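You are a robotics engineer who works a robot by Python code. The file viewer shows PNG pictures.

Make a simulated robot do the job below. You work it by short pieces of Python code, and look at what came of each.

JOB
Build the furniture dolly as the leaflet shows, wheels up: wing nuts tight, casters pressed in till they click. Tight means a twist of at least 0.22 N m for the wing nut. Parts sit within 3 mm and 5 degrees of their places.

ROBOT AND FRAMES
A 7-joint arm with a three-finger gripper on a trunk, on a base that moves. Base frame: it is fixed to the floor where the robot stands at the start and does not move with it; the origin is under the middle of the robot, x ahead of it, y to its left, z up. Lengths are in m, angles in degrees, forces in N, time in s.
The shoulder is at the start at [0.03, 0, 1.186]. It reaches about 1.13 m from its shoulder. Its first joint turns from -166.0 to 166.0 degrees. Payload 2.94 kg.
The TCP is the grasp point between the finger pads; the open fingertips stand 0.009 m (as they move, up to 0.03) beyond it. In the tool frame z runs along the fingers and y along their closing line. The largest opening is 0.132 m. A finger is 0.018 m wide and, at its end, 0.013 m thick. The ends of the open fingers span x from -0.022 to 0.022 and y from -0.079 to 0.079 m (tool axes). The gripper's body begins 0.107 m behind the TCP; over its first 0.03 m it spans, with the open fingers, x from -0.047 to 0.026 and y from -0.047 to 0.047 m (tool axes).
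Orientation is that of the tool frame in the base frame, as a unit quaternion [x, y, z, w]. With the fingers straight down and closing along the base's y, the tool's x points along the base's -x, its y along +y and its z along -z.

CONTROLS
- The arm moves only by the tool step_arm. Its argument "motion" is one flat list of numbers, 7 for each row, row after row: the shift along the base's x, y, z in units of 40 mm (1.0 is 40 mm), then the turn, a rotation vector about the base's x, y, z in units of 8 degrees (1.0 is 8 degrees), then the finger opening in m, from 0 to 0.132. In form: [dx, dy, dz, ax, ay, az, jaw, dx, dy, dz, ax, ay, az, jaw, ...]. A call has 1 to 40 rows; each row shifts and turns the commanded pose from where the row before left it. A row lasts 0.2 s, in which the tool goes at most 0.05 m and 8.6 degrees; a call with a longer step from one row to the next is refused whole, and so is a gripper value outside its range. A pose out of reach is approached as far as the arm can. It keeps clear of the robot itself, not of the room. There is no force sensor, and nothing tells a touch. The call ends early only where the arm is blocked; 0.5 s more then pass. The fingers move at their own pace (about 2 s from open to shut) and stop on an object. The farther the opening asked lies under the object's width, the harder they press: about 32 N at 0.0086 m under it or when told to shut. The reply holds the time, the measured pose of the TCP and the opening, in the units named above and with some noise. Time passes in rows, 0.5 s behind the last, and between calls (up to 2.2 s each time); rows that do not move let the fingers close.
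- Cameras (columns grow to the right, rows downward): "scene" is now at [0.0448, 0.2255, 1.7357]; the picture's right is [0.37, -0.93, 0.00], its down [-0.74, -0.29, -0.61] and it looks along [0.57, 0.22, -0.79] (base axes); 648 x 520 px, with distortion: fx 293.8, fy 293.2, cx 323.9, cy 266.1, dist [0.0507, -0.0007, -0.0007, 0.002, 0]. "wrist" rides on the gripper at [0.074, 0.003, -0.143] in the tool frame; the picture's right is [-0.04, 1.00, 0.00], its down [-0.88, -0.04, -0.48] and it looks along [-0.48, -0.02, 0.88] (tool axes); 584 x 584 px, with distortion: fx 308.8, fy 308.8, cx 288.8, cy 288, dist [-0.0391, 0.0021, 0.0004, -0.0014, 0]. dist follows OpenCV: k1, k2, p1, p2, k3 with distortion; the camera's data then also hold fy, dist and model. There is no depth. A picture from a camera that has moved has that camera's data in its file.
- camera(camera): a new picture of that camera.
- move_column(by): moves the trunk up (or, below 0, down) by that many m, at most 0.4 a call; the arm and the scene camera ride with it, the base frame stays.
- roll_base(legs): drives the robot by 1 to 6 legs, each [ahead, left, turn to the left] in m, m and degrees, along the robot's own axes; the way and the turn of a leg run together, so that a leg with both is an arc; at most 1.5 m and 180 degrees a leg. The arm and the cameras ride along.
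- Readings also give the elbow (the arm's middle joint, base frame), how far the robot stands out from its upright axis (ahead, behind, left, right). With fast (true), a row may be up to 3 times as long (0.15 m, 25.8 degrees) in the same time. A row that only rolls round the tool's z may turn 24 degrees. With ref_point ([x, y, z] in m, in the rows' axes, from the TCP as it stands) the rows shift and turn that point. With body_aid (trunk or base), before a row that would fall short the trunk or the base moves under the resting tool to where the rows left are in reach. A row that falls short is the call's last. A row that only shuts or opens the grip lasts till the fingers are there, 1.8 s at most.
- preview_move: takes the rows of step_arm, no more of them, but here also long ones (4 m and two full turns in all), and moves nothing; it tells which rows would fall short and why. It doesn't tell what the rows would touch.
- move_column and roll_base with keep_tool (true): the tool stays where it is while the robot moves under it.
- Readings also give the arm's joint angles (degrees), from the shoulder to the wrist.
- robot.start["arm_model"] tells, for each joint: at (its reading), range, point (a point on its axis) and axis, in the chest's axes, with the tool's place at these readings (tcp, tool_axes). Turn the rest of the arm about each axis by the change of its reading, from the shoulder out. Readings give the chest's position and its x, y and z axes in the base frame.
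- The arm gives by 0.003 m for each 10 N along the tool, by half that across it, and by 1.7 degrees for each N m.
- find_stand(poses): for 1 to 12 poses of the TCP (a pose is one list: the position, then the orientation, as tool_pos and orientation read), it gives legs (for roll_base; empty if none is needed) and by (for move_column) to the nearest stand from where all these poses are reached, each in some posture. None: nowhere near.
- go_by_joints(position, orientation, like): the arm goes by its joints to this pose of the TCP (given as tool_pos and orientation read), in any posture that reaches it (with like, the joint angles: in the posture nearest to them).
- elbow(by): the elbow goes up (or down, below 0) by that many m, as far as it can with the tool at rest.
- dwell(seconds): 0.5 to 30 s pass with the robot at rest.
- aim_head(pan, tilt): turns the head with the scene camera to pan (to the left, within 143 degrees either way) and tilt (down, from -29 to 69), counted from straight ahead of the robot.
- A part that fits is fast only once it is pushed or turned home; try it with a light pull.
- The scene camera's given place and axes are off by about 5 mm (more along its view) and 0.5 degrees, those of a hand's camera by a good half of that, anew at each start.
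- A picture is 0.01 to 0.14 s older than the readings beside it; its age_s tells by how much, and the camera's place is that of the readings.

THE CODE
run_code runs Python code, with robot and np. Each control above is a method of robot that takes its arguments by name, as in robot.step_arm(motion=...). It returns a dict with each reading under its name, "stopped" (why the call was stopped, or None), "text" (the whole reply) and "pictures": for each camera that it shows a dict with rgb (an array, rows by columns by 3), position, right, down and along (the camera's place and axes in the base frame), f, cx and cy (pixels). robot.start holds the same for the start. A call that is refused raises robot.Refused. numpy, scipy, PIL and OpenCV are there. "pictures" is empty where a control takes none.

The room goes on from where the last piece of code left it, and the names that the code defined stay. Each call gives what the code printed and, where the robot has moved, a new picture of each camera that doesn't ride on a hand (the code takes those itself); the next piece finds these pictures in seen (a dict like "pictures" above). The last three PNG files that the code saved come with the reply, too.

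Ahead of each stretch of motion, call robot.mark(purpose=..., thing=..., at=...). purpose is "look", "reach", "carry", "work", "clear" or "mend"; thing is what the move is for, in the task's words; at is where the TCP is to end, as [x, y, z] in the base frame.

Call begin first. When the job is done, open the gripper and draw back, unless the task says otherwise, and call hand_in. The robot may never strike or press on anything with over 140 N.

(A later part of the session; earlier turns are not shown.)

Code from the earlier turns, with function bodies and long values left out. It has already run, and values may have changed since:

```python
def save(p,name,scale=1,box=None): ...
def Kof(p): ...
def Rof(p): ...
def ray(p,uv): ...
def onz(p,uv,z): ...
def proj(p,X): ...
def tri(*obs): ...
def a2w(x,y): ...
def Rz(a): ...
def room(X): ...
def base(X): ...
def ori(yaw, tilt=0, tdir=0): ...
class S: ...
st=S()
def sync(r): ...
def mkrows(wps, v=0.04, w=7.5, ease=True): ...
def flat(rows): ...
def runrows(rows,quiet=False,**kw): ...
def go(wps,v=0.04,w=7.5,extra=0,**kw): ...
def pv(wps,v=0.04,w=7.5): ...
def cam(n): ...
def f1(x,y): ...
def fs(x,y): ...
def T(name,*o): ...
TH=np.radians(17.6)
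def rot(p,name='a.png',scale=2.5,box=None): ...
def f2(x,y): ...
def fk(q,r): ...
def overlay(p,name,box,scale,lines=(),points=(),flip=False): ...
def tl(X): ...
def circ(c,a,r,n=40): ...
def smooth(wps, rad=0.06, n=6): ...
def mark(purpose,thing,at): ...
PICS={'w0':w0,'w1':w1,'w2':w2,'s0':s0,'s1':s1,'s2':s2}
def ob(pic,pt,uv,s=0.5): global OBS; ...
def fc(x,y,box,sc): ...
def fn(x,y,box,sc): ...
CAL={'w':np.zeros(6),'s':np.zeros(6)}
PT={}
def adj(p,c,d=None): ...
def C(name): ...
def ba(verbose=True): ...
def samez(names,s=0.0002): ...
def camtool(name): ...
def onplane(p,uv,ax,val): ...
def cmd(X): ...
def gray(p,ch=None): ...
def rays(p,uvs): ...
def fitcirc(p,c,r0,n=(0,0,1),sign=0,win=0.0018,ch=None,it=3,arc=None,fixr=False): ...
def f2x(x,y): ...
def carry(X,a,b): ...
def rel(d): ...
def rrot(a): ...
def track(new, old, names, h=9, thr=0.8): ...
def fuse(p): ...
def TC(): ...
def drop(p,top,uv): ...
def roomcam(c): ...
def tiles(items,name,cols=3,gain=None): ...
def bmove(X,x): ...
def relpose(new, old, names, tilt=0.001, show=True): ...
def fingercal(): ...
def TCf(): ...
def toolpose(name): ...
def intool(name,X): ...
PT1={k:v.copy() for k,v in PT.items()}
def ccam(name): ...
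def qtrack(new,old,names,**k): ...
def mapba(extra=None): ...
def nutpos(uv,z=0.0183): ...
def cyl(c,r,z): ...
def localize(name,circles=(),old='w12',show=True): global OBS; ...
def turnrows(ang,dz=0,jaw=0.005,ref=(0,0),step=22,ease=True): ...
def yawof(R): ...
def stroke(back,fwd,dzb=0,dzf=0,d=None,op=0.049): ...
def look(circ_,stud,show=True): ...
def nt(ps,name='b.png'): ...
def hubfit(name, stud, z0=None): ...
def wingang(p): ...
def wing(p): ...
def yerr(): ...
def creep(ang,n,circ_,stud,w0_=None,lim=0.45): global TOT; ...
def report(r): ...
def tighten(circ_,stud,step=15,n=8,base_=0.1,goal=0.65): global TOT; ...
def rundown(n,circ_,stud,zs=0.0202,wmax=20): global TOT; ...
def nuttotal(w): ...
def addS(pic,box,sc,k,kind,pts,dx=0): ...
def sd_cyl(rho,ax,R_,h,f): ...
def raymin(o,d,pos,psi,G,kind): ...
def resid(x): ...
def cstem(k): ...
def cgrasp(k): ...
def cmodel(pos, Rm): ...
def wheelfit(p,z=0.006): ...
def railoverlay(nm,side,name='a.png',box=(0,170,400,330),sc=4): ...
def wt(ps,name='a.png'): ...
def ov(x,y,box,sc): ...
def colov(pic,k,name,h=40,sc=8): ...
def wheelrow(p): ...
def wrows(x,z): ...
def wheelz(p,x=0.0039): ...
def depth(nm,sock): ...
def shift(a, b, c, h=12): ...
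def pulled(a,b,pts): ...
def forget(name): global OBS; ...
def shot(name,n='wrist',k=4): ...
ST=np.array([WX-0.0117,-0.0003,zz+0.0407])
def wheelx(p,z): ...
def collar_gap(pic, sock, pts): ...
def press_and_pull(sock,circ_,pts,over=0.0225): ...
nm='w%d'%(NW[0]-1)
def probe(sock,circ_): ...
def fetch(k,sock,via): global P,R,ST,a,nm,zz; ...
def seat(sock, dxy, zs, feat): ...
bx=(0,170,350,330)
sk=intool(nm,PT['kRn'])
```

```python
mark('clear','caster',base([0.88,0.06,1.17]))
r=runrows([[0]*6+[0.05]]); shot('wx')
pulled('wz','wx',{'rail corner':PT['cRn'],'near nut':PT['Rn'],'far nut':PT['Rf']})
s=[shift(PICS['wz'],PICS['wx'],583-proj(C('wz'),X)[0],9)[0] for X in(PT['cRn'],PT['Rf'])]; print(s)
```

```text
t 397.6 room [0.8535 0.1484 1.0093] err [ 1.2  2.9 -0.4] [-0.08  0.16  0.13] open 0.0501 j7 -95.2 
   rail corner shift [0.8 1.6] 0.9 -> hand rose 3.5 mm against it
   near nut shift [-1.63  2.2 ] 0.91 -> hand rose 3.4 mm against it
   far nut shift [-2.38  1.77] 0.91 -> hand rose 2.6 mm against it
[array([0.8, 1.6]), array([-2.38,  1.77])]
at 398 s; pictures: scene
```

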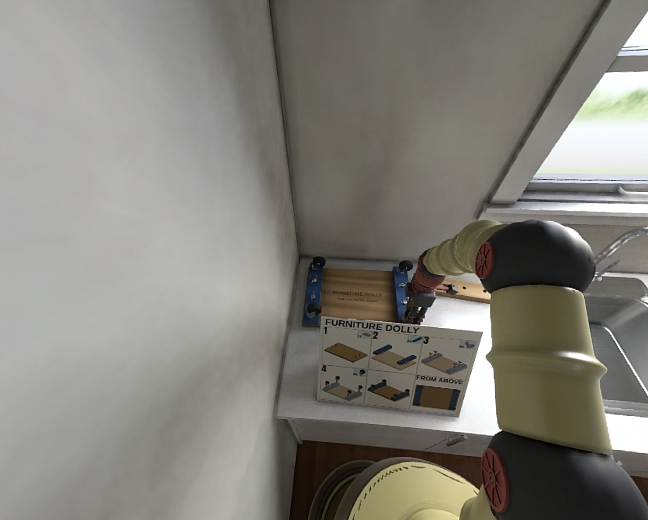

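```python
wps=smooth([(rel([0,0,0.075]),st.R,0.05),(base([0.92,0.04,1.22]),ori(90),0.132)],0.04)
mark('clear','caster',base([0.92,0.04,1.22]))
r=go(wps,v=0.035,extra=2)
wE=shot('wE'); sE=shot('sE','scene'); localize('wE',[],show=True)
L=[]
for k in('kLn','kLf','kRn','kRf'): L+=cmodel(PT[k]-[0,0,0.0006],Rz(TH+np.radians(90)))
overlay(C('wE'),'a.png',(130,230,470,480),4,L,flip=True)
rot(wE,'c.png',4,(114,104,454,354))
save(sE,'b.png',5,(270,235,520,430))
for n,old in [('leaflet TL',(321.3,316)),('leaflet BL',fn(283,1197,(270,200),6)),('leaflet TR',fn(1277,786,(270,200),6))]:
    X=PT1[{'leaflet TL':'lTL','leaflet BL':'lBL','leaflet TR':'lTR'}[n]]; print(n,proj(adj(sE,CAL['s']),X)[0])
```

```text
t 399.9 room [0.9209 0.0415 1.2204] err [0.9 1.5 0.4] [ 0.   -0.    0.22] open 0.1315 j7 -104.1 
no features
features []
leaflet TL [320.5925 315.8189]
leaflet BL [316.0948 400.3778]
leaflet TR [482.7369 331.7314]
at 400 s; pictures: scene, a.png, c.png, b.png
```

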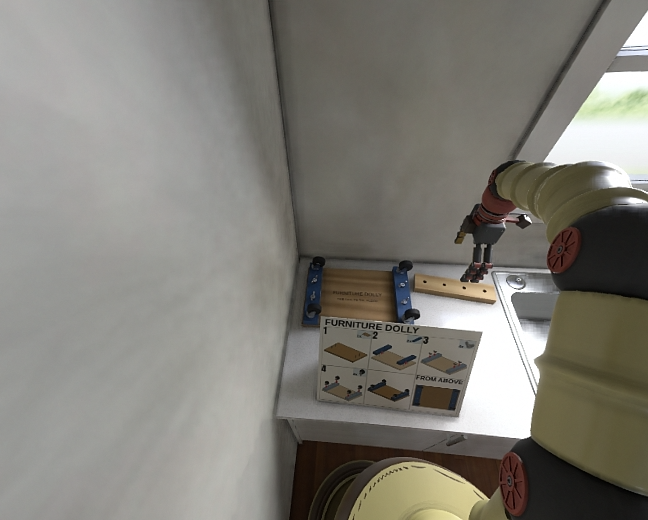

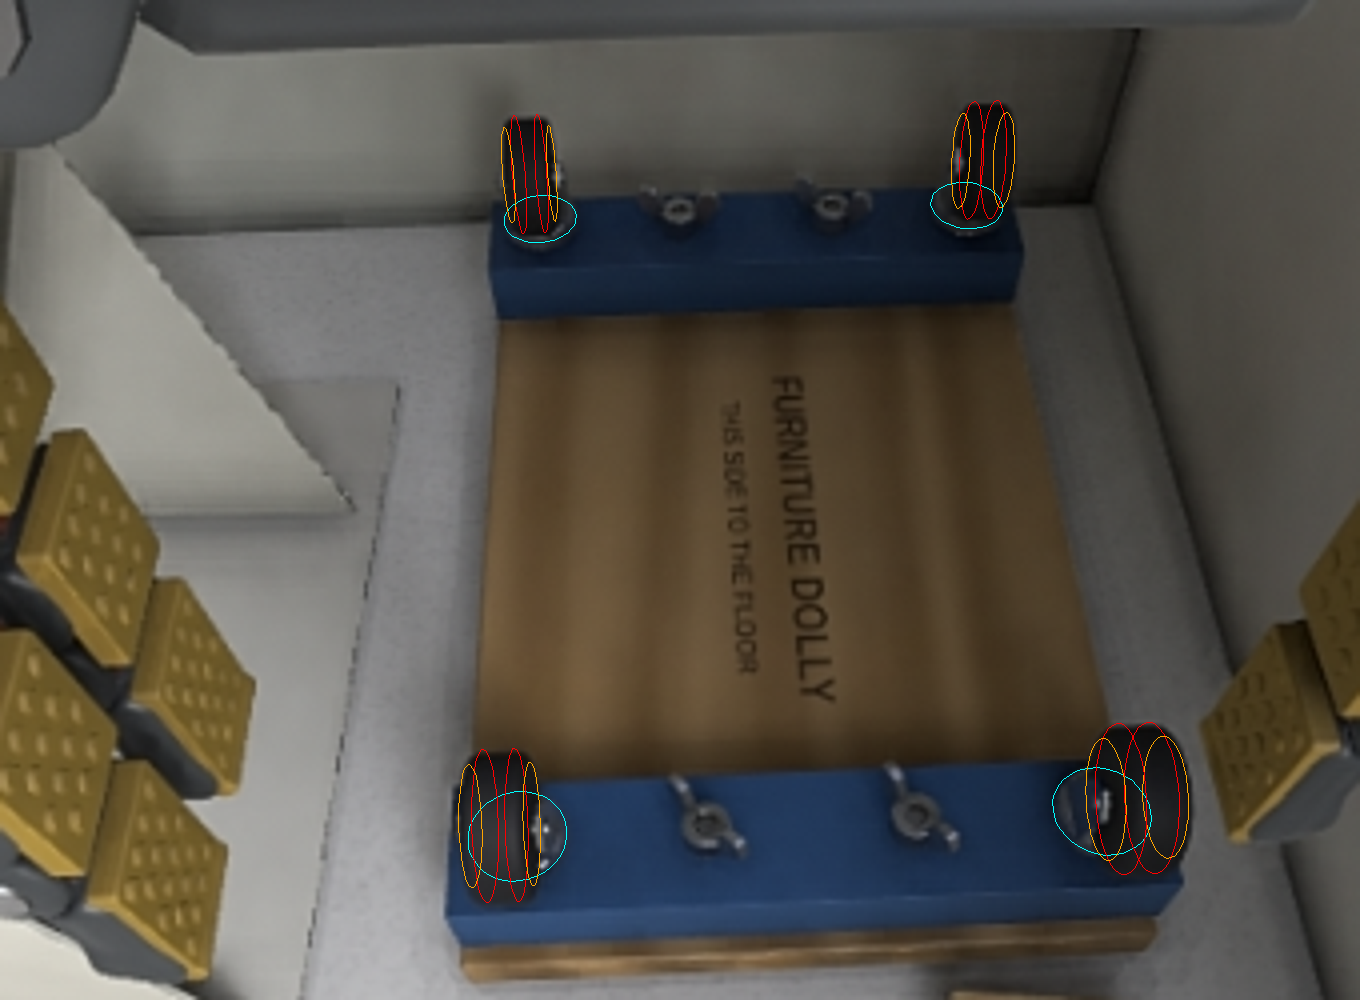

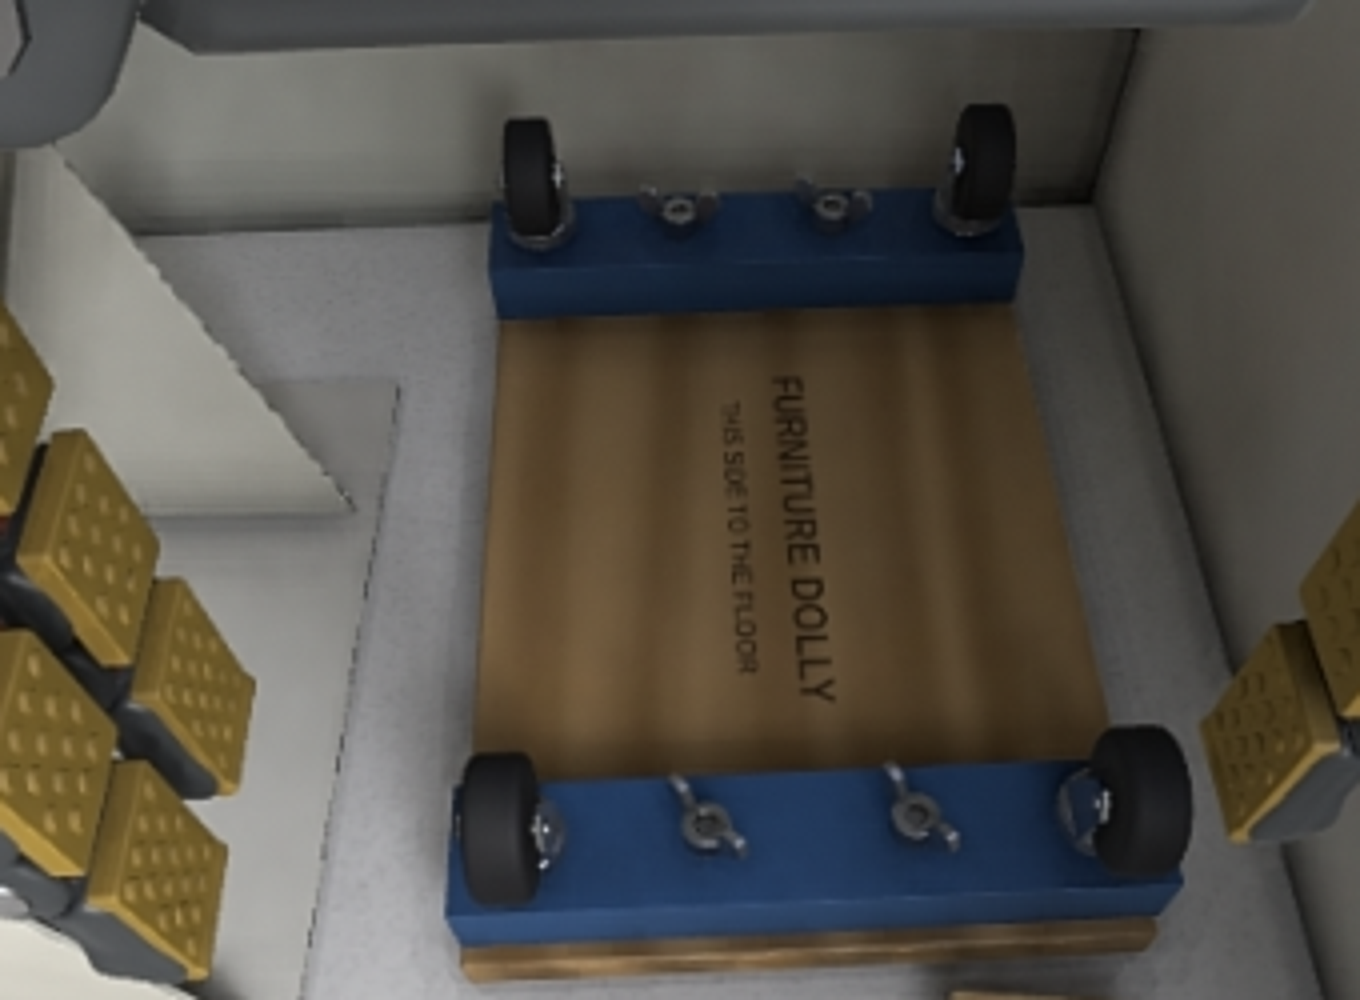

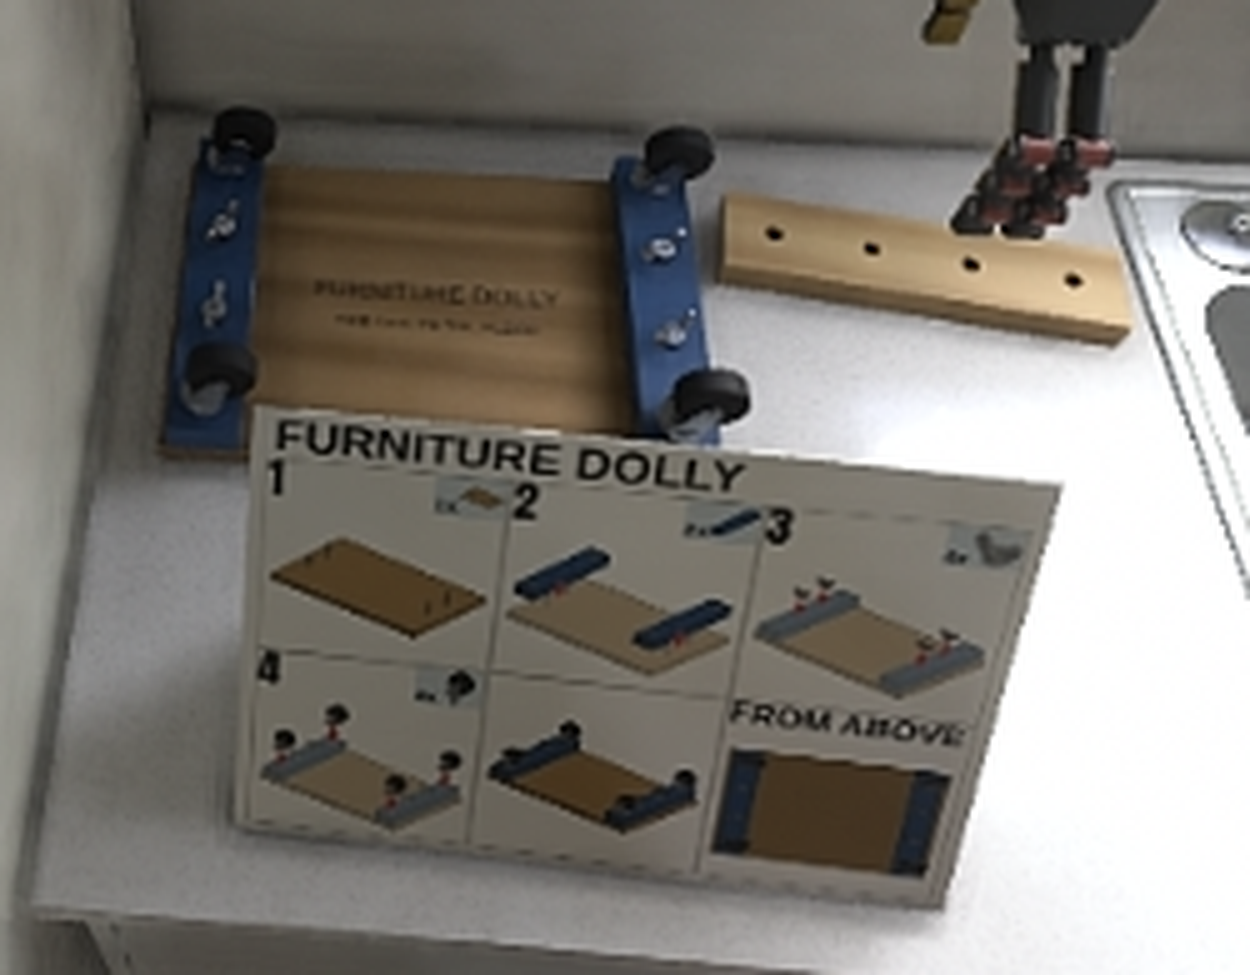

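Request:
hand_in()

```text
Handed in.
```

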